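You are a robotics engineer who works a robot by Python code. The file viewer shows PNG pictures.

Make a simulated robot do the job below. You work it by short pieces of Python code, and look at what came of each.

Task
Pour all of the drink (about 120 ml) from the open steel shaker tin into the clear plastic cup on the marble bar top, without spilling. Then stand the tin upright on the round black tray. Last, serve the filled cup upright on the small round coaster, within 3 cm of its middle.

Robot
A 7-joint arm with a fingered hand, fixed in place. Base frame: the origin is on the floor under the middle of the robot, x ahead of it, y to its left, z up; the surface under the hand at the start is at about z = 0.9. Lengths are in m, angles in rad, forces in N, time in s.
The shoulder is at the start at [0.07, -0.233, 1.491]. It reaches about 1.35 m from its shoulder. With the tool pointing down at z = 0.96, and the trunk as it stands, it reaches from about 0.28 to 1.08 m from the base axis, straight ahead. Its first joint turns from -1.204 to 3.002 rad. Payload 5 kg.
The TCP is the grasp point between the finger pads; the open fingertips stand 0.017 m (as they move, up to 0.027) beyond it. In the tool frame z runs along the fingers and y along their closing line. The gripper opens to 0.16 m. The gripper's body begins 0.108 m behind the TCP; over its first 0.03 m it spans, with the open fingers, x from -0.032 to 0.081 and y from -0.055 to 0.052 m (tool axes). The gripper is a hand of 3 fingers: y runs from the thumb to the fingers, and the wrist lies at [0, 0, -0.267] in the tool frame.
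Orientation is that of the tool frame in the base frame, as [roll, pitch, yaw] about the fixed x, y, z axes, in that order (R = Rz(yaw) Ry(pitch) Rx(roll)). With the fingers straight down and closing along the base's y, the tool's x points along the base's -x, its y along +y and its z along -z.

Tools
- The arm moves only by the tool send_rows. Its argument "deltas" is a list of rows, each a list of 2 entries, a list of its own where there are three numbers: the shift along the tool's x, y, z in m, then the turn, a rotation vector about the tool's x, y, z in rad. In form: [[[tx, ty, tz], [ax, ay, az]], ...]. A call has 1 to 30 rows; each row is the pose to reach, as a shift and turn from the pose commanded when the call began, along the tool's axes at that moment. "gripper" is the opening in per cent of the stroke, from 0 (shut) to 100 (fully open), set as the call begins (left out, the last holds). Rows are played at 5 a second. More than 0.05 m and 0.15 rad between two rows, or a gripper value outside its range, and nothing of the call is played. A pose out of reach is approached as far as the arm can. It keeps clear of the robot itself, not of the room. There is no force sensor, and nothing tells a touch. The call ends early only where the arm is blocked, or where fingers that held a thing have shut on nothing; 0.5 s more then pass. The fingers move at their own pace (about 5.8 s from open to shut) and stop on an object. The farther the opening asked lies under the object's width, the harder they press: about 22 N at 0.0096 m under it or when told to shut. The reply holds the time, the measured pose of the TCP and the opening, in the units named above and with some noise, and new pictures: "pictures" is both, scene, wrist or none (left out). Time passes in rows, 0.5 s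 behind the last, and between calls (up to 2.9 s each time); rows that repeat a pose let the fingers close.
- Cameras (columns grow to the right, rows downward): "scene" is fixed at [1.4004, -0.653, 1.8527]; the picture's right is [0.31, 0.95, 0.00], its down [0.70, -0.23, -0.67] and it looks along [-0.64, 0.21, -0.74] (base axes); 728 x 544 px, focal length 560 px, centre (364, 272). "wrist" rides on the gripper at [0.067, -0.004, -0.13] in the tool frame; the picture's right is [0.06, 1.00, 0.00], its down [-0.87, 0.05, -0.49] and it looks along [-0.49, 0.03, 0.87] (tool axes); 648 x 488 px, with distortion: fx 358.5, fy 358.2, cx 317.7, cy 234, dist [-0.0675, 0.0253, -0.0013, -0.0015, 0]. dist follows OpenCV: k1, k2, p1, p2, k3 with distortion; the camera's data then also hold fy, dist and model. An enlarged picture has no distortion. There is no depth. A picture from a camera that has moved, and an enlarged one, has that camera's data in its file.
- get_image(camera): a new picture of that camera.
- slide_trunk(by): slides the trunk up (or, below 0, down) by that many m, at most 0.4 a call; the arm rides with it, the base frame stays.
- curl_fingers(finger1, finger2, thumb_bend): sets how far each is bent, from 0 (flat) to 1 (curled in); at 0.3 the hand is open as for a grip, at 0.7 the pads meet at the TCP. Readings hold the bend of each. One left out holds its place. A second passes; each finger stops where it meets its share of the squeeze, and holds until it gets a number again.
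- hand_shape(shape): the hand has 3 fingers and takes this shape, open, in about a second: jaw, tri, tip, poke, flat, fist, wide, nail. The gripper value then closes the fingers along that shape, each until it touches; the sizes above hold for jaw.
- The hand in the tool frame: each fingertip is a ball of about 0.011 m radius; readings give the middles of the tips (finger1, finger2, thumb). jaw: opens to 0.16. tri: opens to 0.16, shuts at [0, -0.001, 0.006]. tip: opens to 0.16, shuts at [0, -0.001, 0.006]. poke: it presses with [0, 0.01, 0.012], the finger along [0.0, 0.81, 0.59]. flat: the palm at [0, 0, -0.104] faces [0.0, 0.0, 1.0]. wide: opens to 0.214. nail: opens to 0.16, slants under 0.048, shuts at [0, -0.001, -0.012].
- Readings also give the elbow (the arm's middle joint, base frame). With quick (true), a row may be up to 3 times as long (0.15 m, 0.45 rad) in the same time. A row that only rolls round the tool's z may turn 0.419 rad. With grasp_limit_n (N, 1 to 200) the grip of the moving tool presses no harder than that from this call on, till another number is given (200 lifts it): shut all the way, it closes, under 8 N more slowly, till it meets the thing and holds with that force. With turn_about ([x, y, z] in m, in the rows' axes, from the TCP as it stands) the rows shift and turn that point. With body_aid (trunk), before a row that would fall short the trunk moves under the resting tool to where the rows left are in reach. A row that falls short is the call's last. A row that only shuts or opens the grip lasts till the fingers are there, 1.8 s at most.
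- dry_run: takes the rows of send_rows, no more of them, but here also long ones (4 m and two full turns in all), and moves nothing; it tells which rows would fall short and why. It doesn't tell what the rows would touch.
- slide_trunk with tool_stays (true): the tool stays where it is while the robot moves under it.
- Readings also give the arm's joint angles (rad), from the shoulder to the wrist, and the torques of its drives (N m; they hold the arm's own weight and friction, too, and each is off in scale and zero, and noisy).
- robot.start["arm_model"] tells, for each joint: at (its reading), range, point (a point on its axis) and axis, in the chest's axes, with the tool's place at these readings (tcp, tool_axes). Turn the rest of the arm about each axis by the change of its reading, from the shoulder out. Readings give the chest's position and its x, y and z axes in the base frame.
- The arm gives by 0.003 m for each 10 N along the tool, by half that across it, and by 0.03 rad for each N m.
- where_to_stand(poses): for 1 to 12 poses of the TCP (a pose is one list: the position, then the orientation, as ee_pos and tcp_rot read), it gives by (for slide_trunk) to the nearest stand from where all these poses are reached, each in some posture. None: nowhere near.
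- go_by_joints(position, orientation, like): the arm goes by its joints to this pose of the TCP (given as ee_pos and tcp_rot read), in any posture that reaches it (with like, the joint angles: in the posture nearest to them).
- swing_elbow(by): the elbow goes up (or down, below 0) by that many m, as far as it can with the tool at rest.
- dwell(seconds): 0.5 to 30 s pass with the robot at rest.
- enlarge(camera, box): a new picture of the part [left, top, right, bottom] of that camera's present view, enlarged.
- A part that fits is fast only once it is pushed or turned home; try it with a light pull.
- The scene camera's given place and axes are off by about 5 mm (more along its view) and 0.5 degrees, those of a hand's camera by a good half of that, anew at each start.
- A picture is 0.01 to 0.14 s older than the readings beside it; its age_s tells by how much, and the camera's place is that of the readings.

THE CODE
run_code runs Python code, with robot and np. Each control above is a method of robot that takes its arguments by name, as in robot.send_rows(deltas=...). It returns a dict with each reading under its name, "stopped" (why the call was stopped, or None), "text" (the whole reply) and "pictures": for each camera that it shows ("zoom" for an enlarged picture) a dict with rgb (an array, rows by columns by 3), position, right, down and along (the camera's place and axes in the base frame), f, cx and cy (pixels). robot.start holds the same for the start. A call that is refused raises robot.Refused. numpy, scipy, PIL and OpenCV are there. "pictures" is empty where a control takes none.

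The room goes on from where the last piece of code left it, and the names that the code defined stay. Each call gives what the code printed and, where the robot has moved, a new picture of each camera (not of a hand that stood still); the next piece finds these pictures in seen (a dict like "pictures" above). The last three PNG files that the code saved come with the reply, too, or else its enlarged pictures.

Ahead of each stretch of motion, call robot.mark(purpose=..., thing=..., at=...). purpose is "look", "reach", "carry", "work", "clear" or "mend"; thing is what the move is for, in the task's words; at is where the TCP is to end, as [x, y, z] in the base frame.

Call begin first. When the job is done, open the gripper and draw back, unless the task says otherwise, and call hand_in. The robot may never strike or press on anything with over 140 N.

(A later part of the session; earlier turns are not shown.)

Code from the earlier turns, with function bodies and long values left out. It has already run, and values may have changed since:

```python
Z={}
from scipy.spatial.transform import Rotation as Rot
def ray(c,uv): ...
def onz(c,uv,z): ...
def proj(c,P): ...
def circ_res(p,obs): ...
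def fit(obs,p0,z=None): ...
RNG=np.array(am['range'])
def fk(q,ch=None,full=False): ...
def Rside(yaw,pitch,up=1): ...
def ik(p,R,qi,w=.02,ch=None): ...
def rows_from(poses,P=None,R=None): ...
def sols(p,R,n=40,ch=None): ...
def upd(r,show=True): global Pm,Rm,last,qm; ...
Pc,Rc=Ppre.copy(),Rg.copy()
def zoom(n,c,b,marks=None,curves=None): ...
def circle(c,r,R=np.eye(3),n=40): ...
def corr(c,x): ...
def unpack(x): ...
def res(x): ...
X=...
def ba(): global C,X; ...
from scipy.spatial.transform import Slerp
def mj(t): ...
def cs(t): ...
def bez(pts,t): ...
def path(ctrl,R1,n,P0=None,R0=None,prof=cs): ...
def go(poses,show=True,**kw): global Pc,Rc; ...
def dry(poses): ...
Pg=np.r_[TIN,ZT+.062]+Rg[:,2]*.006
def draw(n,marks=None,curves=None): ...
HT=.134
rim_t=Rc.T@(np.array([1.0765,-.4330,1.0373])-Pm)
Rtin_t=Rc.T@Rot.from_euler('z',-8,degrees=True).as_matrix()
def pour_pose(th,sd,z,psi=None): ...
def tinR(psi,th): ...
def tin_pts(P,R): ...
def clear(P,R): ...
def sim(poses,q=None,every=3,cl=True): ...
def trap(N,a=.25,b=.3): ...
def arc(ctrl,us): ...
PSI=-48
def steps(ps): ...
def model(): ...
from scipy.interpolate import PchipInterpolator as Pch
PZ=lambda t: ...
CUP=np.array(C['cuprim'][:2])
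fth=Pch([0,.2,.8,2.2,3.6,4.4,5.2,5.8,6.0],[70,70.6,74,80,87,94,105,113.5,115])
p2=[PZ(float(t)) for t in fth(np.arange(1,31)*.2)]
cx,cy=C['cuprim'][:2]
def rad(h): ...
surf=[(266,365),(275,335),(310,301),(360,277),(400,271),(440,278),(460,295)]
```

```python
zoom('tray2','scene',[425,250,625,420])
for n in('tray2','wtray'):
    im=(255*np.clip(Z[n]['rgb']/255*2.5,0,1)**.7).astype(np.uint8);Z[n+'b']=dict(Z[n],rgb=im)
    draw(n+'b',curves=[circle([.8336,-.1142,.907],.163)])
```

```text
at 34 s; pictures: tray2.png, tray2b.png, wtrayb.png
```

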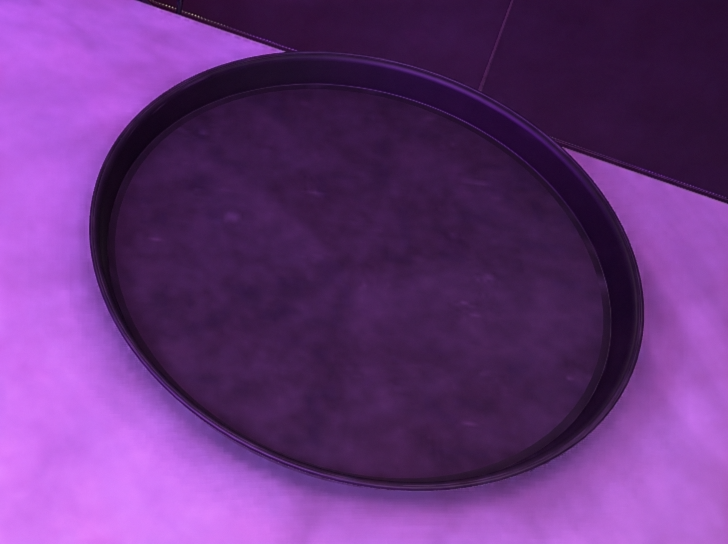

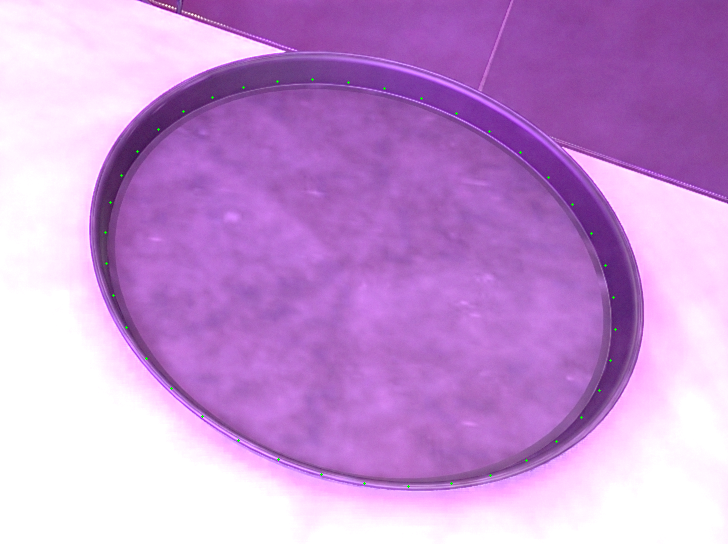

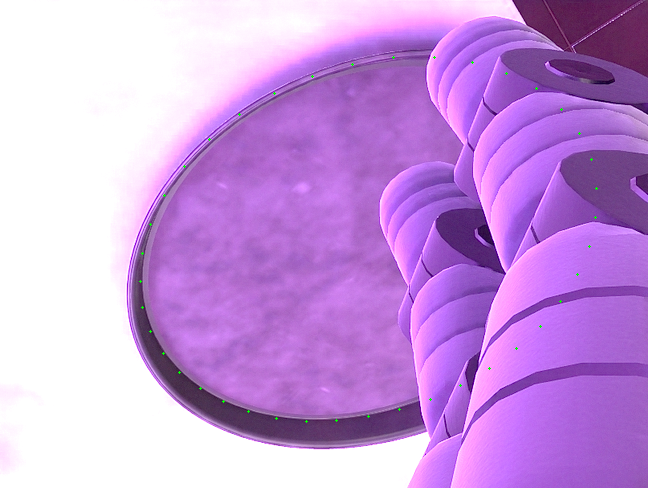

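```python
Rtr=tinR(2,0)
base_t=rim_t-Rtin_t[:,2]*HT
TR=np.array([.833,-.135])
Pplace=np.r_[TR,0]-Rtr@base_t;Pplace[2]=Pg[2]+.0035
Pab=Pplace+[0,0,.025]
N=30
us=np.r_[np.zeros(3),trap(27,.3,.3)]
PP=arc([Pc,Pc+[.0,.0,.06],[.66,-.72,1.12],[.80,-.30,1.07],Pab+[0,0,.07],Pab],us)
tt=np.r_[115*(1-trap(19,.25,.35)),np.zeros(11)]
back=[(PP[k],tinR(PSI+(2-PSI)*np.interp(us[k],[0,.05,.15,.85,.97,1],[0,0,.08,.92,1,1]),tt[k])) for k in range(N)]
print(steps(back),np.min([clear(*x) for x in back],axis=0))
q=sim(back+[(Pplace,Rtr)],every=3)
dry(back[1:]+[(Pplace,Rtr)])
```

```text
(np.float64(0.040628307144787816), 0.1438966078152085) [0.033 0.03  0.022]
0 [ 0.566 -0.904  1.067] [-0.38  0.92 -0.09  1.74  1.21 -0.61  0.19] el [-0.02 -0.68  1.16] wr [ 0.43 -0.68  1.05] 0.0 0.033 0.092 0.033
3 [ 0.566 -0.904  1.071] [-0.39  0.89 -0.02  1.78  1.15 -0.66  0.43] el [-0.03 -0.67  1.15] wr [ 0.43 -0.67  1.06] 0.0 0.048 0.113 0.022
6 [ 0.585 -0.862  1.098] [-0.35  0.82  0.05  1.9   1.1  -0.76  0.68] el [-0.03 -0.65  1.12] wr [ 0.45 -0.63  1.11] 0.0 0.066 0.137 0.049
9 [ 0.626 -0.765  1.105] [-0.3   0.74  0.03  2.04  1.01 -0.8   0.96] el [-0.02 -0.61  1.08] wr [ 0.46 -0.56  1.14] 0.0 0.068 0.131 0.103
12 [ 0.67  -0.652  1.102] [-0.26  0.67 -0.02  2.13  0.83 -0.81  1.36] el [-0.01 -0.58  1.05] wr [ 0.46 -0.49  1.15] 0.0 0.144 0.126 0.167
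15 [ 0.711 -0.537  1.093] [-0.22  0.61 -0.09  2.17  0.64 -0.78  1.73] el [ 0.   -0.55  1.03] wr [ 0.48 -0.42  1.15] 0.0 0.254 0.126 0.251
18 [ 0.751 -0.423  1.081] [-0.14  0.54 -0.21  2.17  0.54 -0.74  1.84] el [ 0.04 -0.52  1.  ] wr [ 0.5  -0.35  1.14] 0.0 0.376 0.119 0.355
21 [ 0.788 -0.308  1.065] [-0.05  0.46 -0.34  2.12  0.49 -0.7   1.79] el [ 0.08 -0.47  0.98] wr [ 0.53 -0.27  1.12] 0.0 0.494 0.104 0.462
24 [ 0.82  -0.201  1.042] [ 0.03  0.37 -0.45  2.03  0.45 -0.66  1.75] el [ 0.12 -0.42  0.96] wr [ 0.56 -0.2   1.1 ] 0.0 0.605 0.081 0.565
27 [ 0.837 -0.139  1.006] [ 0.07  0.3  -0.51  1.94  0.46 -0.59  1.72] el [ 0.14 -0.38  0.95] wr [ 0.58 -0.15  1.06] 0.0 0.668 0.045 0.624
30 [ 0.838 -0.135  0.966] [ 0.05  0.3  -0.52  1.87  0.46 -0.51  1.74] el [ 0.13 -0.38  0.95] wr [ 0.58 -0.14  1.02] 0.0 0.671 0.005 0.628
every row is in reach
fingertips at the last pose, as now bent (base frame): [[0.849, -0.184, 0.98], [0.843, -0.184, 0.95], [0.84, -0.081, 0.965]]
at 34 s; pictures: scene, wrist
```

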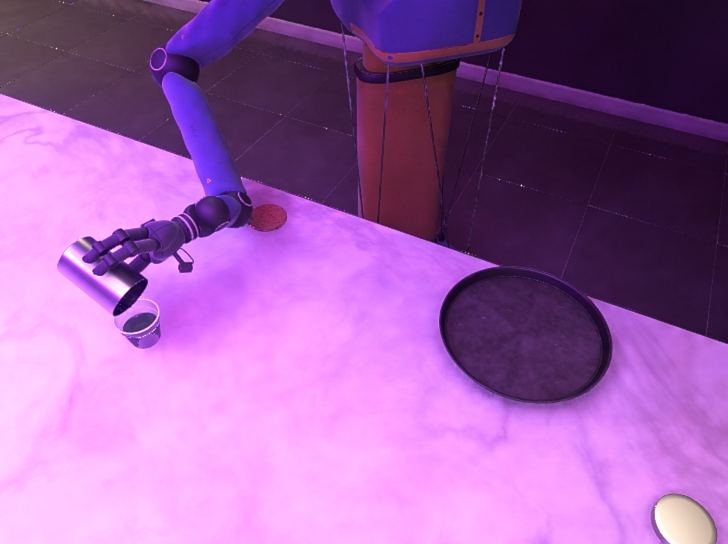

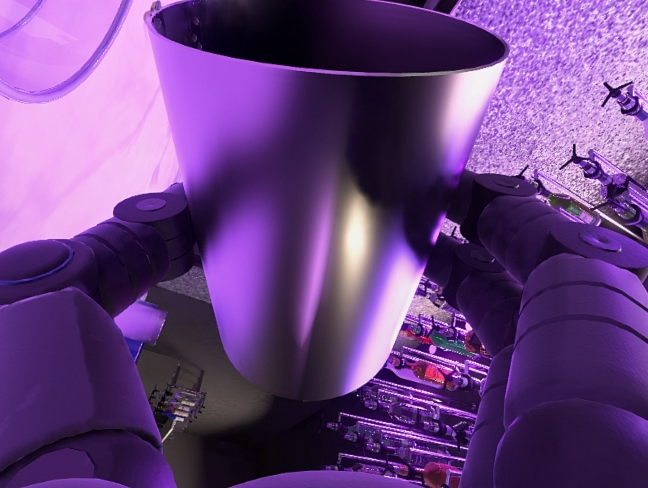

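```python
robot.mark(purpose='carry',thing='steel shaker tin to the round black tray',at=list(map(float,Pplace)))
r=go(back)
tips,cv=model()
zoom('ptray','scene',[440,230,620,400],tips,cv[:2])
```

```text
t: 40.4
ee_pos: [0.8374, -0.1359, 0.9894]
tcp_rot: [3.117, -1.359, 0.057]
finger_gap: 0.0792
shape: jaw
bend: [0.51, 0.51, 0.5]
fingertips: [[0.0151, 0.0491, 0.0059], [-0.0157, 0.0486, 0.0059], [0.0001, -0.0531, 0.0037]]
joint angles: [0.059, 0.3, -0.529, 1.922, 0.485, -0.564, 1.707]
joint torques: [19.97, 6.1, 6.37, 19.46, 0.59, 2.03, 0.04]
elbow: [0.1338, -0.3817, 0.9524]
joints allow a turn about the tool's z of: [1.571, -5.236]
trunk travel left (down, up): [-0.881, 0.059]
chest position: [0.0032, -0.0048, 1.4902]
chest axes: [[1.0, 0.0001, -0.0027], [-0.0001, 1.0, 0.003], [0.0027, -0.003, 1.0]]
err mm [-0.6339 -0.5691 -1.8525] rot [-0.0052  0.0021 -0.002 ] stopped None
at 40 s; pictures: scene, wrist, ptray.png
```

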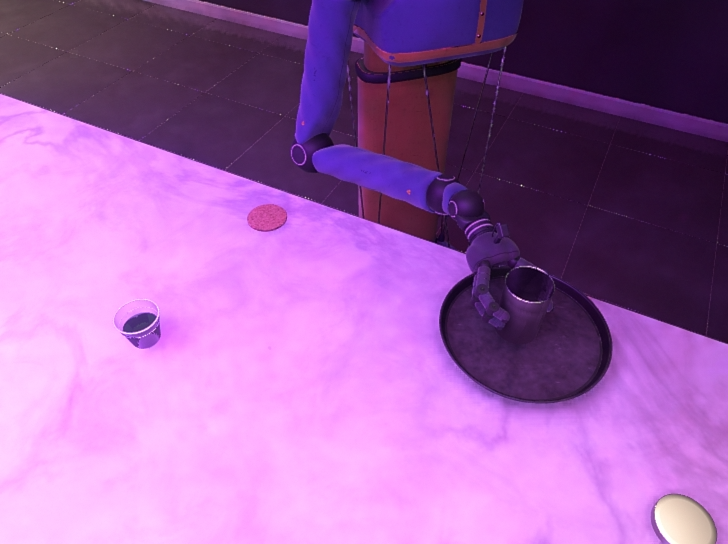

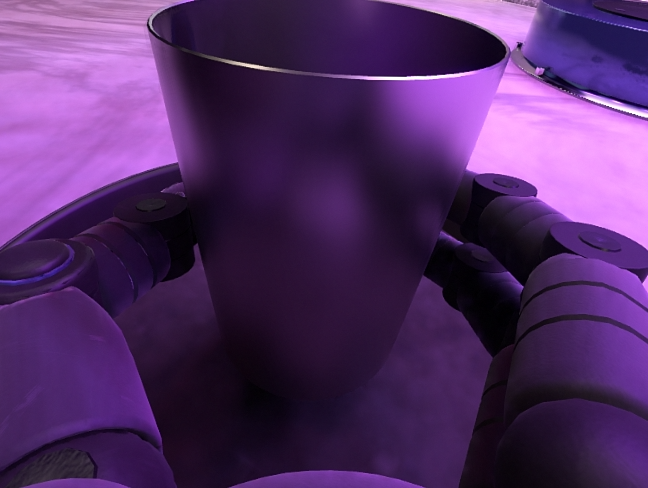

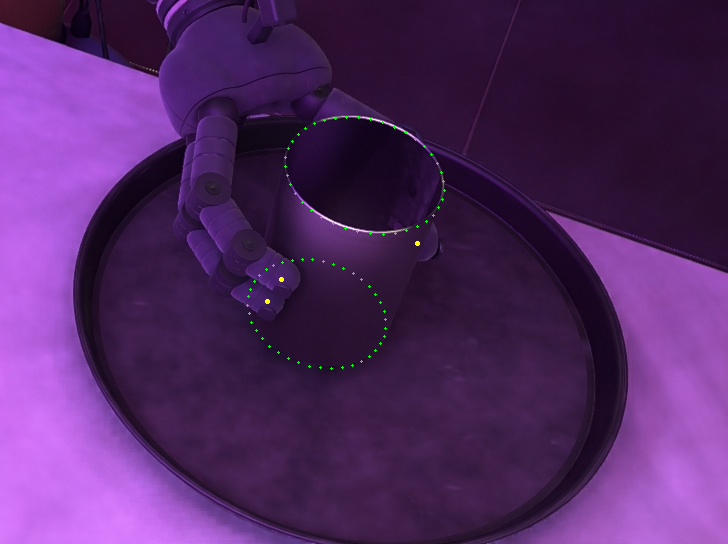

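```python
r=go(path([Pplace],Rtr,6))
```

```text
t: 42.0
ee_pos: [0.8375, -0.1363, 0.966]
tcp_rot: [-3.121, -1.363, 0.009]
finger_gap: 0.0792
shape: jaw
bend: [0.51, 0.51, 0.5]
fingertips: [[0.0151, 0.0491, 0.0059], [-0.0157, 0.0486, 0.0059], [0.0001, -0.0531, 0.0037]]
joint angles: [0.045, 0.295, -0.525, 1.883, 0.473, -0.517, 1.733]
joint torques: [20.05, 5.17, 6.28, 19.66, 0.62, 2.2, 0.09]
elbow: [0.1293, -0.3791, 0.9507]
joints allow a turn about the tool's z of: [1.571, -5.236]
trunk travel left (down, up): [-0.881, 0.059]
chest position: [0.0032, -0.0048, 1.4902]
chest axes: [[1.0, 0.0, -0.0027], [0.0, 1.0, 0.003], [0.0027, -0.003, 1.0]]
err mm [-0.5339 -0.9691 -0.2525] rot [ 0.0043 -0.0015 -0.0058] stopped None
at 42 s; pictures: scene, wrist
```

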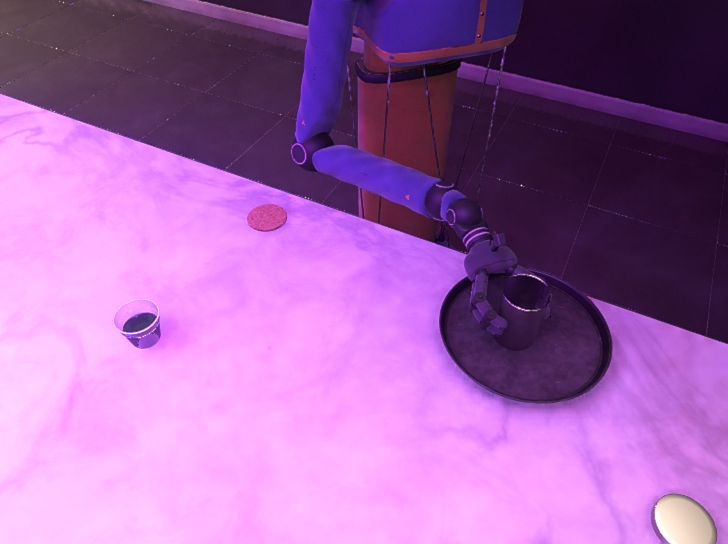

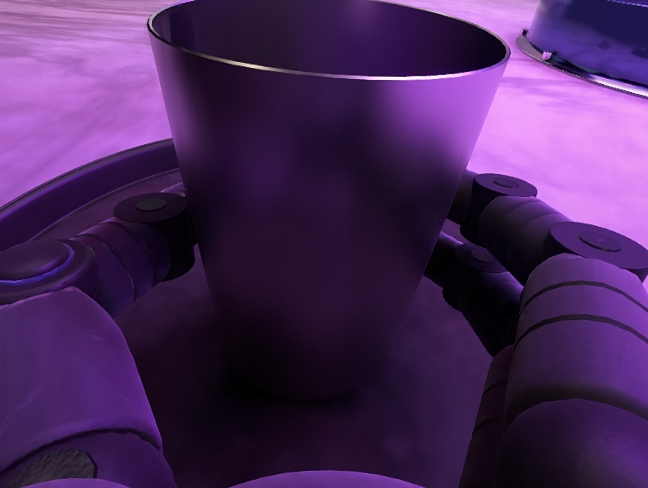

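```python
r=go(path([Pplace-[0,0,.0022]],Rtr,2))
```

```text
t: 42.7
ee_pos: [0.8373, -0.136, 0.966]
tcp_rot: [-3.129, -1.361, 0.019]
finger_gap: 0.0792
shape: jaw
bend: [0.51, 0.51, 0.5]
fingertips: [[0.0151, 0.0491, 0.0059], [-0.0157, 0.0486, 0.0059], [0.0001, -0.0531, 0.0037]]
joint angles: [0.045, 0.295, -0.527, 1.883, 0.475, -0.515, 1.73]
joint torques: [18.17, 5.93, 4.62, 17.86, 0.49, 1.61, 0.11]
elbow: [0.1273, -0.3788, 0.9493]
joints allow a turn about the tool's z of: [1.571, -5.236]
trunk travel left (down, up): [-0.881, 0.059]
chest position: [0.003, -0.0047, 1.4902]
chest axes: [[1.0, 0.0, -0.0026], [0.0, 1.0, 0.0029], [0.0026, -0.0029, 1.0]]
err mm [-0.7339 -0.6691  1.9475] rot [ 0.0026  0.0004 -0.0036] stopped None
at 43 s; pictures: scene, wrist
```

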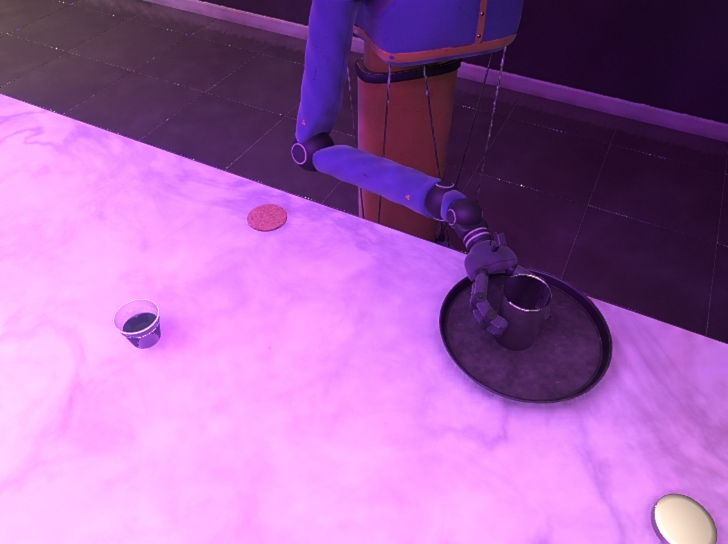

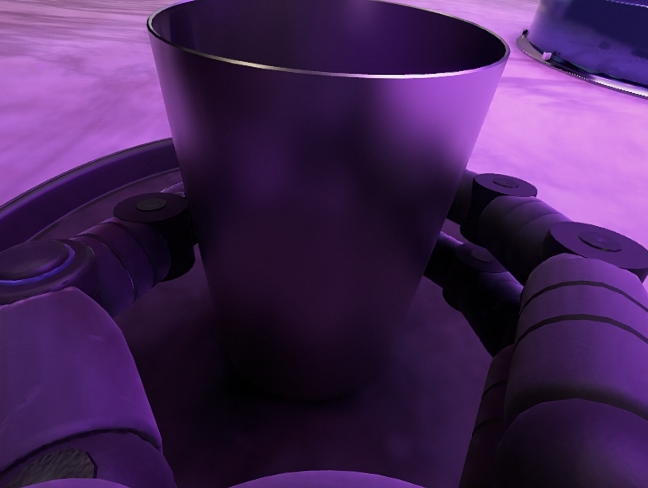

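```python
CO=np.array(C['coaster'][:2]);ch=np.array(last['chest position'])
def simq(poses,q):
    m=9;emax=0;els=[]
    for p,R in poses:
        q,e=ik(p,R,q,w=.01,ch=ch);m=min(m,np.min(np.minimum(q-RNG[:,0],RNG[:,1]-q)));emax=max(emax,e);els.append(fk(q,ch,True)[2][3])
    return q,m,emax,np.array(els)
for pitch in (25,45,65,90):
  for y1 in (-50,-20):
    Rk=Rside(y1,pitch);Pk=np.r_[CUP,.95]
    a=path([Pc+[-.12,0,.10],[.65,-.35,1.12],Pk-Rk[:,2]*.15,Pk],Rk,16)
    q,m,e,els=simq(a,qm)
    print(pitch,y1,'cup',q.round(2),round(m,2),round(e,3),els[-1].round(2))
    for y2 in (-50,-20,10):
        b=path([Pk+[0,0,.05],np.r_[CO,1.0],np.r_[CO,.955]],Rside(y2,pitch),12,Pk,Rk)
        q2,m,e,els=simq(b,q);print('     ->',y2,q2.round(2),round(m,2),round(e,3),els[-1].round(2))
```

```text
25 -50 cup [-0.4   0.73  0.26  1.81  0.33 -0.85  2.4 ] 0.19 0.0 [-0.06 -0.61  1.1 ]
     -> -50 [-0.86  0.23  0.02  2.41  0.97 -0.56  1.7 ] 0.09 0.0 [-0.32 -0.36  1.11]
     -> -20 [-1.14  0.32  0.38  2.35  0.18 -0.28  2.16] 0.01 0.0 [-0.4  -0.42  1.24]
     -> 10 [-1.14  0.39  0.69  2.2  -0.42  0.15  2.2 ] 0.01 0.0 [-0.38 -0.47  1.25]
25 -20 cup [-0.77  1.04  0.35  1.72  0.07 -0.28  2.78] 0.18 0.0 [-0.09 -0.72  1.27]
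     -> -50 [-0.86  0.15  0.08  2.42  0.88 -0.55  1.69] 0.09 0.0 [-0.33 -0.32  1.1 ]
     -> -20 [-1.14  0.31  0.39  2.35  0.17 -0.28  2.16] 0.01 0.0 [-0.4  -0.42  1.24]
     -> 10 [-1.14  0.39  0.69  2.2  -0.42  0.15  2.2 ] 0.01 0.0 [-0.38 -0.47  1.25]
45 -50 cup [-0.17  0.56  0.6   1.79 -0.54 -1.14  2.65] 0.15 0.001 [ 0.02 -0.55  1.03]
     -> -50 [-0.55 -0.31  0.69  2.5   0.02 -1.11  1.74] 0.01 0.036 [-0.19 -0.08  1.01]
     -> -20 [-0.68 -0.01  0.98  2.45 -1.06 -0.71  2.52] 0.05 0.0 [-0.27 -0.26  1.04]
     -> 10 [-0.75  0.23  1.03  2.31 -1.27 -0.28  2.37] 0.17 0.0 [-0.28 -0.39  1.08]
45 -20 cup [-0.69  1.11  0.49  1.72 -0.51 -0.4   2.99] 0.01 0.0 [-0.05 -0.74  1.29]
     -> -50 [-0.55 -0.31  0.68  2.5   0.03 -1.11  1.74] 0.01 0.034 [-0.19 -0.08  1.01]
     -> -20 [-1.07  0.37  0.63  2.45 -0.4  -0.7   2.56] 0.01 0.0 [-0.37 -0.46  1.22]
     -> 10 [-1.14  0.52  0.8   2.32 -0.69 -0.22  2.44] 0.01 0.0 [-0.35 -0.53  1.27]
65 -50 cup [ 0.24  0.36  0.64  1.64  0.83 -1.64  0.94] 0.15 0.001 [ 0.22 -0.45  0.99]
     -> -50 [-0.58  0.2   0.38  2.5   0.83 -1.69  1.47] 0.01 0.001 [-0.2  -0.36  1.01]
     -> -20 [-0.26 -0.13  0.78  2.46  0.9  -1.9   0.34] 0.04 0.0 [-0.05 -0.18  0.94]
     -> 10 [ 0.43 -0.38  1.56  2.42  0.   -2.   -0.15] 0.01 0.129 [ 0.29 -0.06  1.  ]
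65 -20 cup [-0.06  0.86  0.57  1.51 -1.42 -0.75  2.96] 0.01 0.085 [ 0.08 -0.67  1.14]
     -> -50 [-0.65  0.41  0.24  2.5   1.1  -1.69  1.48] 0.01 0.294 [-0.21 -0.46  1.06]
     -> -20 [-0.64  0.24  0.94  2.45 -1.46 -0.81  2.99] 0.01 0.211 [-0.24 -0.39  1.05]
     -> 10 [-0.8   0.58  0.88  2.37 -1.44 -0.48  2.86] 0.01 0.054 [-0.24 -0.56  1.16]
90 -50 cup [ 0.4   0.43  0.77  1.41  0.02 -1.99  1.57] 0.01 0.013 [ 0.29 -0.49  1.04]
     -> -50 [-0.15 -0.18  0.9   2.41  0.   -2.    1.53] 0.01 0.269 [ 0.01 -0.16  0.94]
     -> -20 [-0.15 -0.18  0.9   2.41  0.   -2.    1.01] 0.01 0.269 [ 0.01 -0.16  0.94]
     -> 10 [-0.15 -0.18  0.9   2.41  0.   -2.    0.48] 0.01 0.269 [ 0.01 -0.16  0.94]
90 -20 cup [ 0.4   0.43  0.78  1.41  0.   -1.99  1.05] 0.01 0.051 [ 0.29 -0.49  1.04]
     -> -50 [-0.15 -0.18  0.9   2.41  0.   -2.    1.53] 0.01 0.269 [ 0.01 -0.16  0.94]
     -> -20 [-0.15 -0.18  0.9   2.41  0.   -2.    1.01] 0.01 0.269 [ 0.01 -0.16  0.94]
     -> 10 [-0.15 -0.18  0.9   2.41  0.   -2.    0.48] 0.01 0.269 [ 0.01 -0.16  0.94]
at 43 s; pictures: none, as the robot has not moved
```

```python
robot.mark(purpose='clear',thing='steel shaker tin',at=[.73,-.15,1.0])
r=go([(Pc,Rc)],gripper=80)
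from scipy.interpolate import BSpline
def bsp(ctrl,us,k=3):
    ctrl=np.array(ctrl,float);n=len(ctrl);t=np.r_[np.zeros(k),np.linspace(0,1,n-k+1),np.ones(k)]
    P=BSpline(t,ctrl,k)(np.linspace(0,1,1000));L=np.r_[0,np.cumsum(np.linalg.norm(np.diff(P,axis=0),axis=1))]
    return np.stack([np.interp(us*L[-1],L,P[:,i]) for i in range(3)],1)
YK,PK=-55,18
Rk=Rside(YK,PK);Pk=np.r_[CUP,.903+.042]-Rk[:,2]*.001
us=trap(30,.2,.35)
PP=bsp([Pc,Pc+[-.07,0,.015],Pc+[-.135,-.005,.04],[.64,-.30,1.04],[.52,-.60,1.03],Pk-Rk[:,2]*.18,Pk-Rk[:,2]*.08,Pk],us)
sl=Slerp([0,1],Rot.from_matrix([Rc,Rk]))
reach=[(PP[k],sl(cs(np.clip((us[k]-.08)/.80,0,1))).as_matrix()) for k in range(30)]
HP=np.array([[x,y,z] for x,sg in((0,-1),(.015,1),(-.015,1)) for y,z in((sg*.074,.006),(sg*.076,-.025),(sg*.067,-.06),(sg*.035,-.1))]+[[0,0,-.118]])
def cl2(p,R):
    h=p+HP@R.T;return np.min(np.hypot(*(h[:,:2]-TR).T))-.046-.013,np.min(np.hypot(*(h[:,:2]-CUP).T))-.045-.013
print(steps(reach));print(np.array([cl2(*x) for x in reach]).T.round(3))
q=sim(reach,cl=False)
Rco=Rside(-42,PK);Pco=np.r_[CO,Pk[2]+.005]
tb=path([Pk+[0,0,.06],Pco+[0,0,.06],Pco],Rco,12,Pk,Rk)
q=sim(tb,q,cl=False)
dry(reach[1::2]+tb)
```

```text
t: 44.3
ee_pos: [0.839, -0.1356, 0.9641]
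tcp_rot: [-3.12, -1.359, 0.009]
finger_gap: 0.1285
shape: jaw
bend: [0.38, 0.38, 0.38]
fingertips: [[0.0151, 0.0749, 0.0068], [-0.015, 0.0743, 0.0066], [0.0005, -0.0765, 0.0063]]
joint angles: [0.045, 0.295, -0.525, 1.88, 0.473, -0.513, 1.733]
joint torques: [17.93, 5.9, 5.6, 18.29, 0.6, 1.53, 0.07]
elbow: [0.1273, -0.3788, 0.9493]
joints allow a turn about the tool's z of: [1.571, -5.236]
trunk travel left (down, up): [-0.881, 0.059]
chest position: [0.0029, -0.0047, 1.4902]
chest axes: [[1.0, 0.0, -0.0025], [0.0, 1.0, 0.0029], [0.0025, -0.0029, 1.0]]
err mm [ 0.9661 -0.2691  0.0475] rot [ 0.0045  0.0025 -0.0048] stopped None
(np.float64(0.03807143459249367), 0.0816549761788755)
[[0.015 0.015 0.02  0.035 0.054 0.069 0.081 0.096 0.116 0.139 0.166 0.197 0.229 0.263 0.299 0.334 0.368 0.403 0.439 0.471 0.5   0.525 0.545 0.561 0.576 0.589
  0.599 0.607 0.612 0.613]
 [0.62  0.616 0.611 0.602 0.588 0.564 0.532 0.499 0.465 0.429 0.393 0.359 0.325 0.294 0.265 0.237 0.212 0.188 0.166 0.145 0.122 0.098 0.073 0.051 0.034 0.023
  0.017 0.016 0.016 0.016]]
0 [ 0.833 -0.135  0.965] [ 0.04  0.3  -0.52  1.88  0.46 -0.51  1.75] el [ 0.12 -0.38  0.95] wr [ 0.57 -0.14  1.02] 0.0
3 [ 0.767 -0.138  0.982] [-0.06  0.33 -0.53  2.02  0.52 -0.53  1.68] el [ 0.07 -0.4   0.95] wr [ 0.51 -0.15  1.04] 0.0
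6 [ 0.686 -0.198  1.015] [-0.21  0.41 -0.48  2.21  0.6  -0.56  1.64] el [-0.01 -0.44  0.97] wr [ 0.43 -0.19  1.07] 0.0
9 [ 0.639 -0.301  1.031] [-0.32  0.45 -0.37  2.3   0.7  -0.59  1.64] el [-0.06 -0.46  1.  ] wr [ 0.38 -0.25  1.09] 0.0
12 [ 0.597 -0.407  1.034] [-0.4   0.43 -0.25  2.33  0.84 -0.63  1.59] el [-0.1  -0.46  1.  ] wr [ 0.36 -0.31  1.1 ] 0.0
15 [ 0.557 -0.514  1.031] [-0.43  0.4  -0.11  2.32  0.98 -0.67  1.55] el [-0.11 -0.44  1.  ] wr [ 0.35 -0.36  1.11] 0.0
18 [ 0.523 -0.622  1.021] [-0.44  0.42  0.03  2.25  1.03 -0.74  1.6 ] el [-0.12 -0.46  1.01] wr [ 0.35 -0.43  1.1 ] 0.0
21 [ 0.526 -0.73   0.995] [-0.44  0.5   0.14  2.1   0.93 -0.79  1.81] el [-0.11 -0.5   1.03] wr [ 0.38 -0.52  1.08] 0.0
24 [ 0.569 -0.807  0.966] [-0.38  0.57  0.2   1.91  0.74 -0.78  2.01] el [-0.07 -0.54  1.04] wr [ 0.42 -0.6   1.05] 0.0
27 [ 0.599 -0.852  0.949] [-0.32  0.59  0.21  1.79  0.63 -0.74  2.11] el [-0.04 -0.55  1.04] wr [ 0.45 -0.64  1.03] 0.0
29 [ 0.605 -0.86   0.945] [-0.31  0.6   0.21  1.76  0.61 -0.74  2.12] el [-0.04 -0.55  1.04] wr [ 0.46 -0.65  1.03] 0.0
0 [ 0.605 -0.86   0.948] [-0.31  0.6   0.22  1.77  0.61 -0.74  2.12] el [-0.04 -0.55  1.04] wr [ 0.46 -0.65  1.03] 0.0
3 [ 0.56  -0.812  0.98 ] [-0.44  0.59  0.26  1.95  0.62 -0.77  2.1 ] el [-0.1  -0.55  1.06] wr [ 0.4  -0.61  1.06] 0.0
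6 [ 0.406 -0.647  0.991] [-0.76  0.38  0.18  2.3   0.81 -0.61  1.87] el [-0.26 -0.45  1.09] wr [ 0.23 -0.46  1.07] 0.0
9 [ 0.32  -0.555  0.961] [-0.95  0.27  0.06  2.37  0.83 -0.36  1.84] el [-0.35 -0.38  1.14] wr [ 0.13 -0.38  1.04] 0.0
11 [ 0.317 -0.551  0.95 ] [-0.96  0.27  0.05  2.35  0.82 -0.34  1.86] el [-0.35 -0.38  1.15] wr [ 0.13 -0.38  1.03] 0.0
every row is in reach
fingertips at the last pose, as now bent (base frame): [[0.275, -0.614, 0.962], [0.268, -0.606, 0.934], [0.371, -0.497, 0.949]]
at 44 s; pictures: scene, wrist
```

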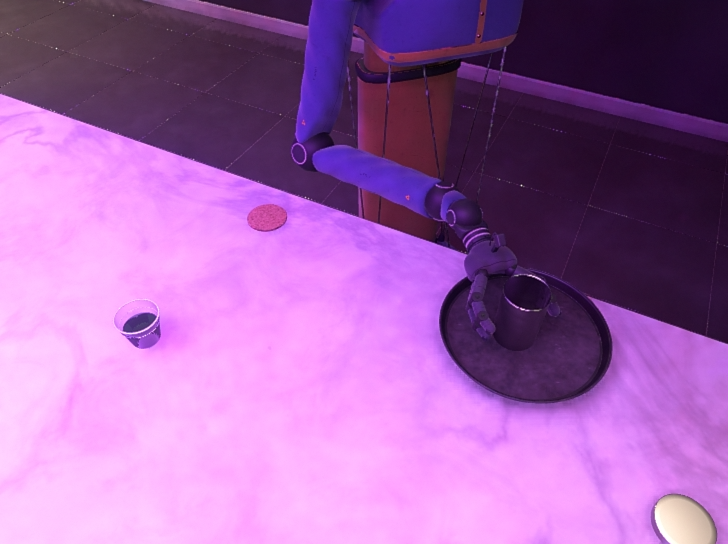

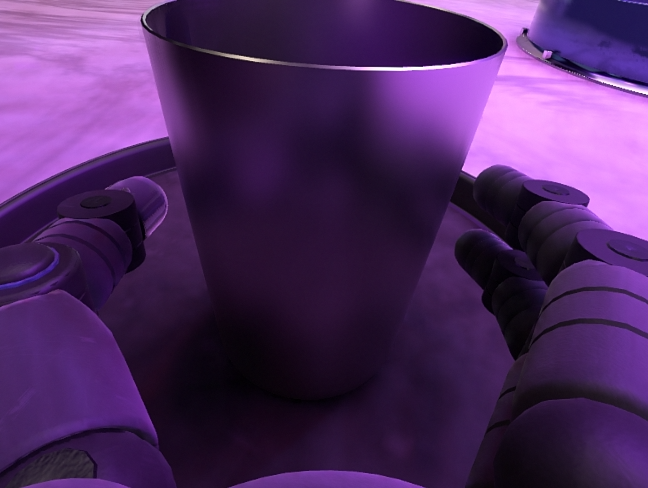

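```python
Pb=np.array([.73,-.15,1.0])
r=go(path([Pc+[-.06,0,.013],Pb],Rc,6),show=False)
us=trap(26,.2,.4)
PP=bsp([Pc,Pc+[-.045,-.02,.015],[.64,-.30,1.04],[.52,-.60,1.03],Pk-Rk[:,2]*.18,Pk-Rk[:,2]*.08,Pk],us)
sl=Slerp([0,1],Rot.from_matrix([Rc,Rk]))
reach=[(PP[k],sl(cs(np.clip(us[k]/.86,0,1))).as_matrix()) for k in range(26)]
cl=np.array([cl2(*x) for x in reach]);print(steps(reach),cl.min(0))
assert cl.min()>.012 and r['stopped'] is None
robot.mark(purpose='reach',thing='filled clear plastic cup',at=list(map(float,Pk)))
r=go(reach,gripper=75)
tips,cv=model()
zoom('pk','scene',[80,250,220,375],tips,cv[2:])
Z['wk']=robot.get_image(camera='wrist')['pictures']['wrist'];draw('wk',tips,cv[2:])
```

```text
err mm [-0.1 -1.3  0.5] rot [ 0.0045  0.0025 -0.0048] stopped None
(np.float64(0.03931654079456142), 0.08968248486126827) [0.0601 0.016 ]
t: 51.7
ee_pos: [0.6046, -0.8611, 0.9453]
tcp_rot: [3.141, -1.259, -0.956]
finger_gap: 0.1182
shape: jaw
bend: [0.4, 0.4, 0.41]
fingertips: [[0.0146, 0.0703, 0.0067], [-0.0145, 0.071, 0.0062], [0.0001, -0.0729, 0.0052]]
joint angles: [-0.325, 0.625, 0.183, 1.78, 0.656, -0.75, 2.129]
joint torques: [5.3, 34.07, 12.04, 13.83, 1.65, 1.33, 0.04]
elbow: [-0.0375, -0.5665, 1.0515]
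joints allow a turn about the tool's z of: [1.745, -6.109]
trunk travel left (down, up): [-0.881, 0.059]
chest position: [0.0036, -0.0093, 1.4905]
chest axes: [[1.0, 0.0, -0.0013], [0.0, 1.0, 0.0054], [0.0013, -0.0054, 1.0]]
err mm [-0.7724 -0.6596 -0.009 ] rot [-0.002  -0.0012  0.0034] stopped None
at 52 s; pictures: scene, wrist, pk.png, wk.png
```

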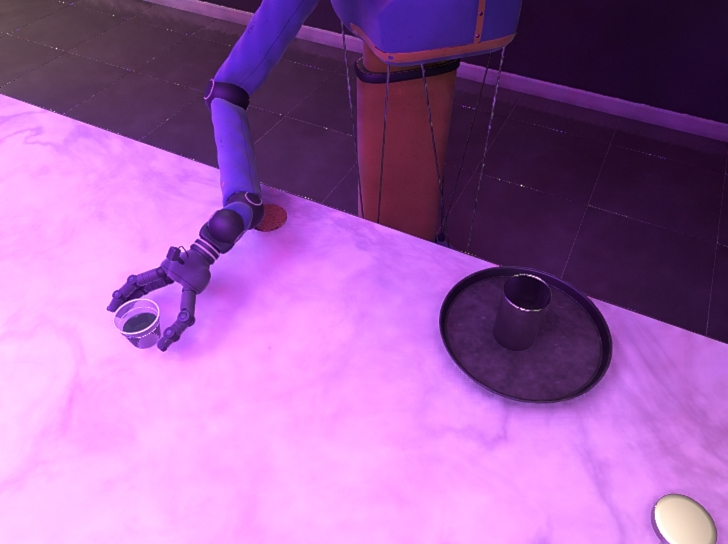

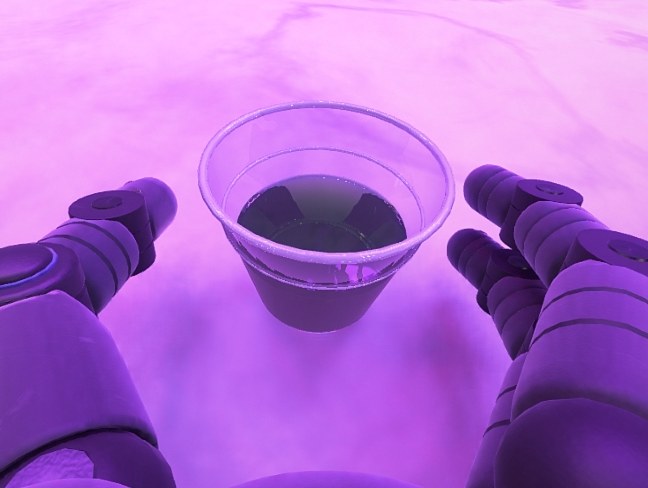

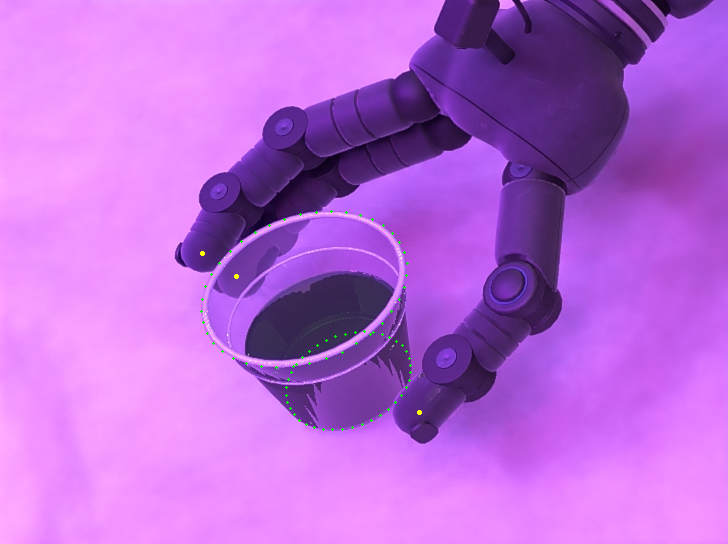

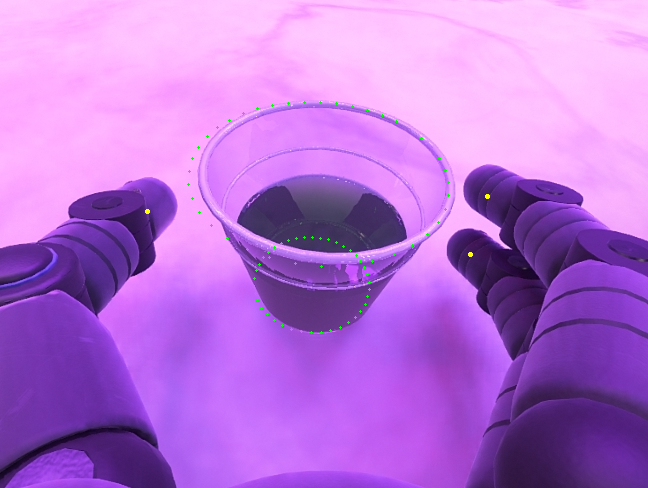

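```python
Pk2=Pc+Rc[:,1]*.002
r=go([(Pk2,Rc)]*14,gripper=0,grasp_limit_n=5)
tips,cv=model()
zoom('pk2','scene',[80,250,220,375],tips,cv[2:])
```

```text
t: 54.5
ee_pos: [0.6036, -0.8622, 0.945]
tcp_rot: [3.139, -1.258, -0.955]
finger_gap: 0.068
shape: jaw
bend: [0.53, 0.54, 0.52]
fingertips: [[0.0151, 0.0457, 0.0062], [-0.0146, 0.0418, 0.0064], [-0.0002, -0.0469, 0.005]]
joint angles: [-0.328, 0.627, 0.187, 1.782, 0.654, -0.75, 2.133]
joint torques: [5.64, 34.34, 12.56, 13.96, 1.77, 1.28, 0.11]
elbow: [-0.0387, -0.5669, 1.0526]
joints allow a turn about the tool's z of: [1.745, -6.109]
trunk travel left (down, up): [-0.881, 0.059]
chest position: [0.0037, -0.0093, 1.4905]
chest axes: [[1.0, 0.0, -0.0014], [0.0, 1.0, 0.0054], [0.0014, -0.0054, 1.0]]
err mm [-0.1341 -0.6124 -0.309 ] rot [-0.0016 -0.0001  0.0025] stopped None
at 55 s; pictures: scene, wrist, pk2.png
```

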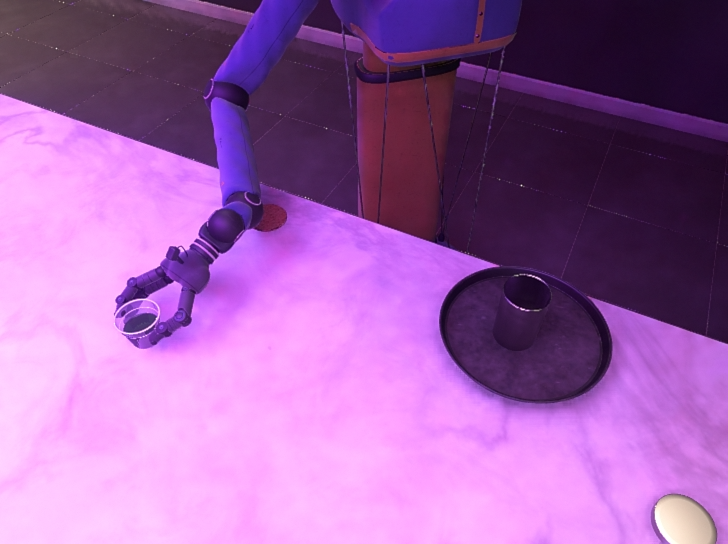

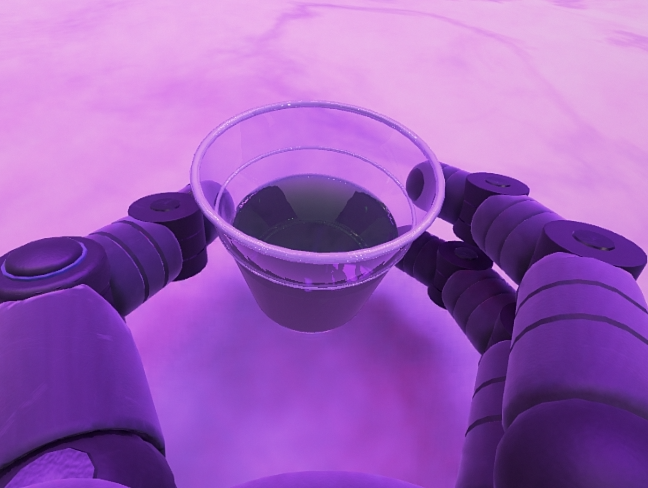

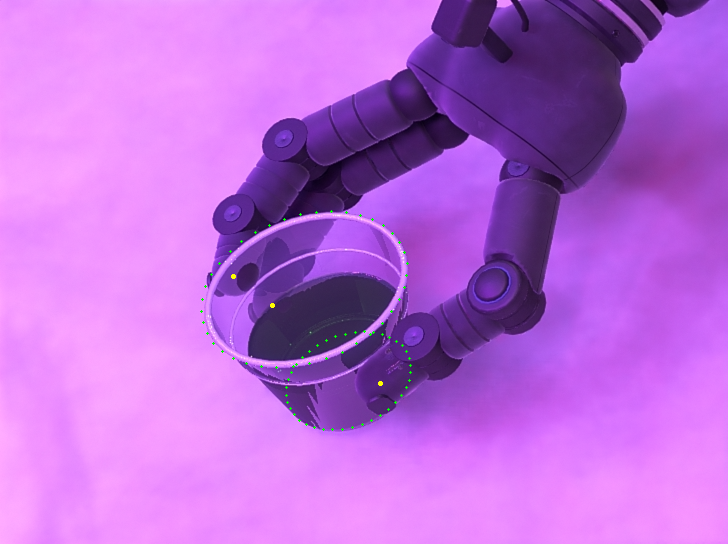

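```python
Pco=np.r_[CO,Pk[2]+.005]
robot.mark(purpose='carry',thing='filled cup to the small round coaster',at=list(map(float,Pco)))
r=go(path([Pc+[0,0,.015],Pc+[-.003,.003,.03]],Rc,6))
zoom('pk3','scene',[80,250,220,375])
```

```text
t: 56.0
ee_pos: [0.6003, -0.8594, 0.975]
tcp_rot: [3.141, -1.258, -0.959]
finger_gap: 0.0674
shape: jaw
bend: [0.53, 0.55, 0.52]
fingertips: [[0.0151, 0.0457, 0.0062], [-0.0155, 0.0412, 0.0064], [-0.0002, -0.0469, 0.005]]
joint angles: [-0.346, 0.641, 0.209, 1.838, 0.656, -0.799, 2.117]
joint torques: [5.44, 34.92, 13.01, 14.06, 1.79, 1.5, 0.09]
elbow: [-0.047, -0.5736, 1.0609]
joints allow a turn about the tool's z of: [1.745, -6.109]
trunk travel left (down, up): [-0.881, 0.059]
chest position: [0.0019, -0.008, 1.491]
chest axes: [[1.0, 0.0, -0.0014], [0.0, 1.0, 0.0055], [0.0014, -0.0055, 1.0]]
err mm [-0.4341 -0.8124 -0.309 ] rot [-0.0012 -0.0006  0.0004] stopped None
at 56 s; pictures: scene, wrist, pk3.png
```

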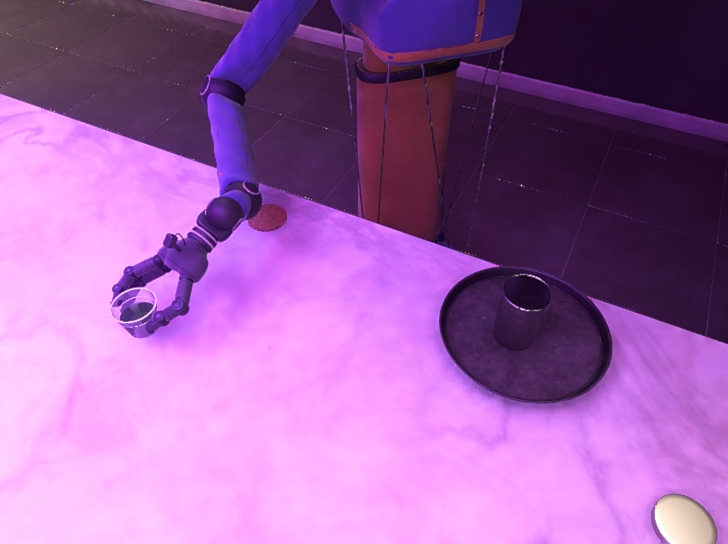

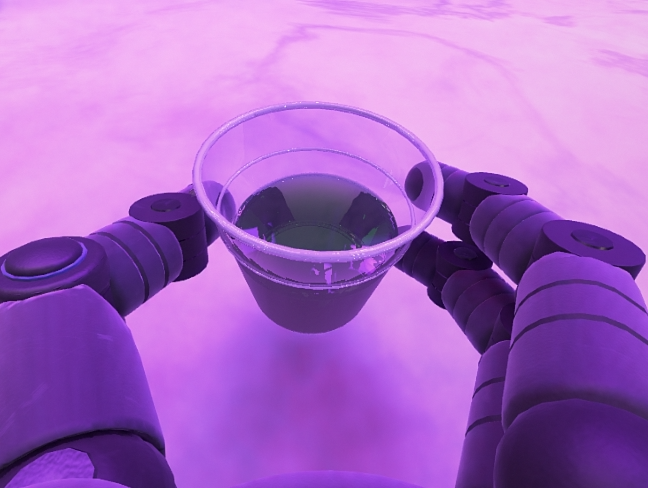

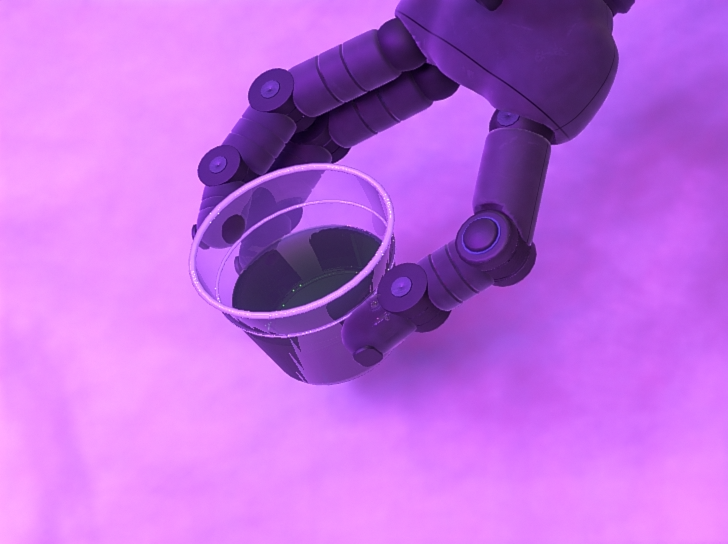

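```python
Rco=Rside(-45,PK);Pco=np.r_[CO,Pk[2]+.005]-.002*np.r_[Rco[:2,2],0]
tb=path([Pc+[-.06,.065,.025],Pco+[.02,-.02,.05],Pco+[0,0,.018]],Rco,24)
print(steps(tb));dry(tb)
r=go(tb)
zoom('pco','scene',[205,150,335,250],curves=[circle(C['coaster'][:3],C['coaster'][3])])
Z['wco']=robot.get_image(camera='wrist')['pictures']['wrist'];draw('wco',None,[circle(C['coaster'][:3],C['coaster'][3])])
```

```text
(np.float64(0.035735155979162214), 0.01139055907165456)
every row is in reach
fingertips at the last pose, as now bent (base frame): [[0.291, -0.589, 0.981], [0.287, -0.579, 0.952], [0.352, -0.52, 0.967]]
t: 61.9
ee_pos: [0.3174, -0.5495, 0.9684]
tcp_rot: [-3.131, -1.254, -0.797]
finger_gap: 0.0673
shape: jaw
bend: [0.53, 0.55, 0.52]
fingertips: [[0.0151, 0.0457, 0.0062], [-0.0155, 0.0412, 0.0064], [-0.0002, -0.0469, 0.005]]
joint angles: [-0.932, 0.298, -0.028, 2.396, 0.965, -0.375, 1.775]
joint torques: [-19.33, 10.2, 4.96, 17.9, 0.79, 1.78, 0.02]
elbow: [-0.3375, -0.3973, 1.1391]
joints allow a turn about the tool's z of: [1.222, -4.712]
trunk travel left (down, up): [-0.881, 0.059]
chest position: [-0.0011, -0.0056, 1.4898]
chest axes: [[1.0, 0.0, 0.0009], [0.0, 1.0, 0.0038], [-0.0009, -0.0038, 1.0]]
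err mm [ 2.2386 -0.0641  0.091 ] rot [ 0.0042 -0.0005 -0.0015] stopped None
at 62 s; pictures: scene, wrist, pco.png, wco.png
```

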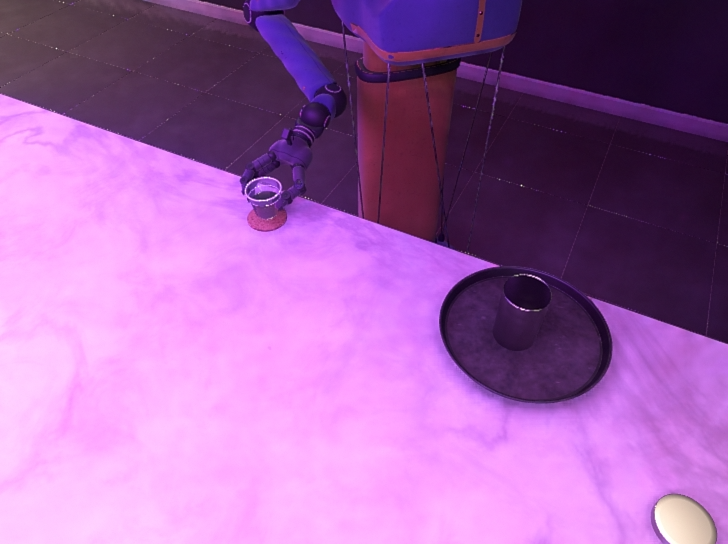

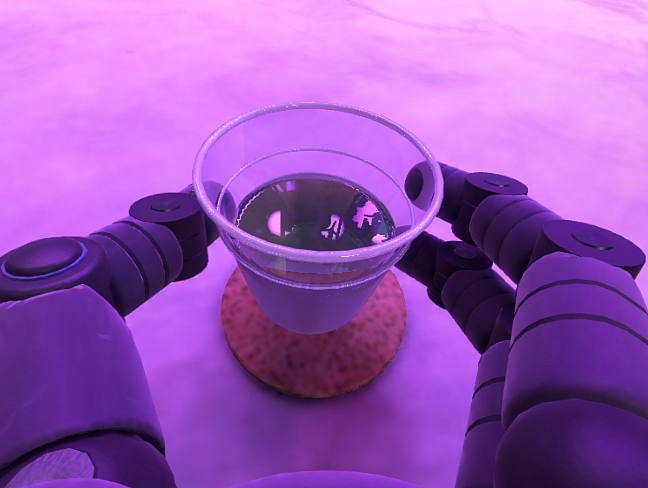

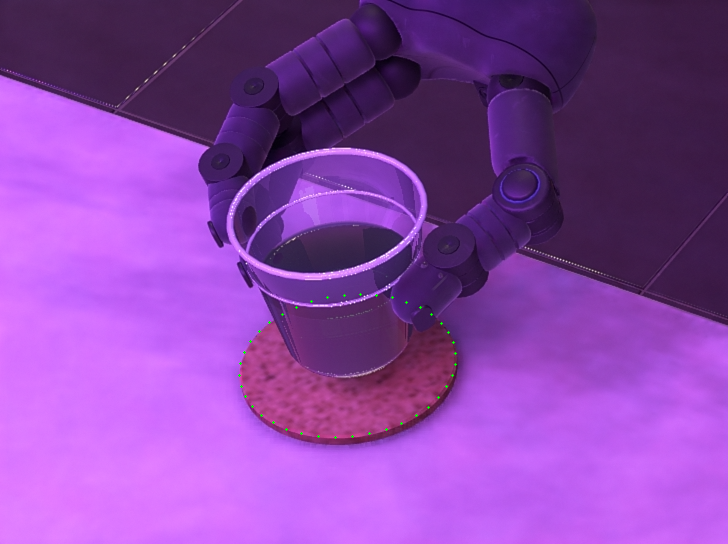

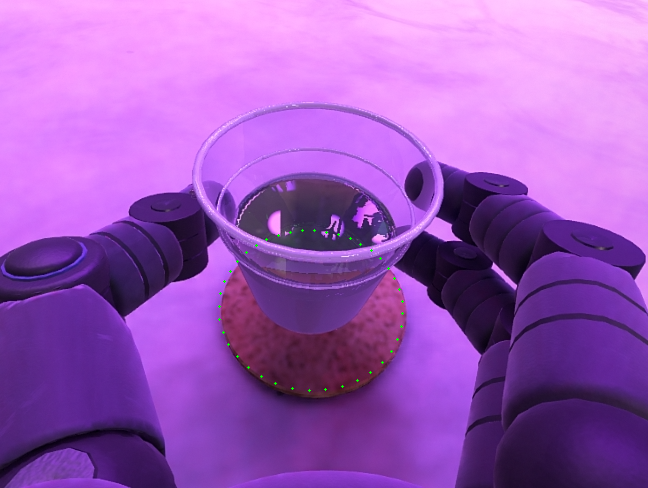

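```python
Pd=np.array([Pco[0]-.002,Pco[1],.9485])
r=go(path([Pd],Rco,7))
zoom('pco2','scene',[205,150,335,250])
```

```text
t: 63.5
ee_pos: [0.3135, -0.549, 0.9484]
tcp_rot: [-3.131, -1.254, -0.797]
finger_gap: 0.0669
shape: jaw
bend: [0.53, 0.55, 0.53]
fingertips: [[0.0151, 0.0457, 0.0062], [-0.0155, 0.0412, 0.0064], [-0.0004, -0.0465, 0.0051]]
joint angles: [-0.929, 0.293, -0.035, 2.356, 0.958, -0.349, 1.801]
joint torques: [-20.5, 9.47, 3.63, 15.69, 0.6, 0.83, 0.04]
elbow: [-0.3395, -0.3942, 1.1373]
joints allow a turn about the tool's z of: [1.222, -4.712]
trunk travel left (down, up): [-0.881, 0.059]
chest position: [-0.0012, -0.0053, 1.4899]
chest axes: [[1.0, 0.0, 0.001], [0.0, 1.0, 0.0036], [-0.001, -0.0036, 1.0]]
err mm [ 0.3386  0.4359 -0.1   ] rot [ 0.0042 -0.0005 -0.0015] stopped None
at 64 s; pictures: scene, wrist, pco2.png
```

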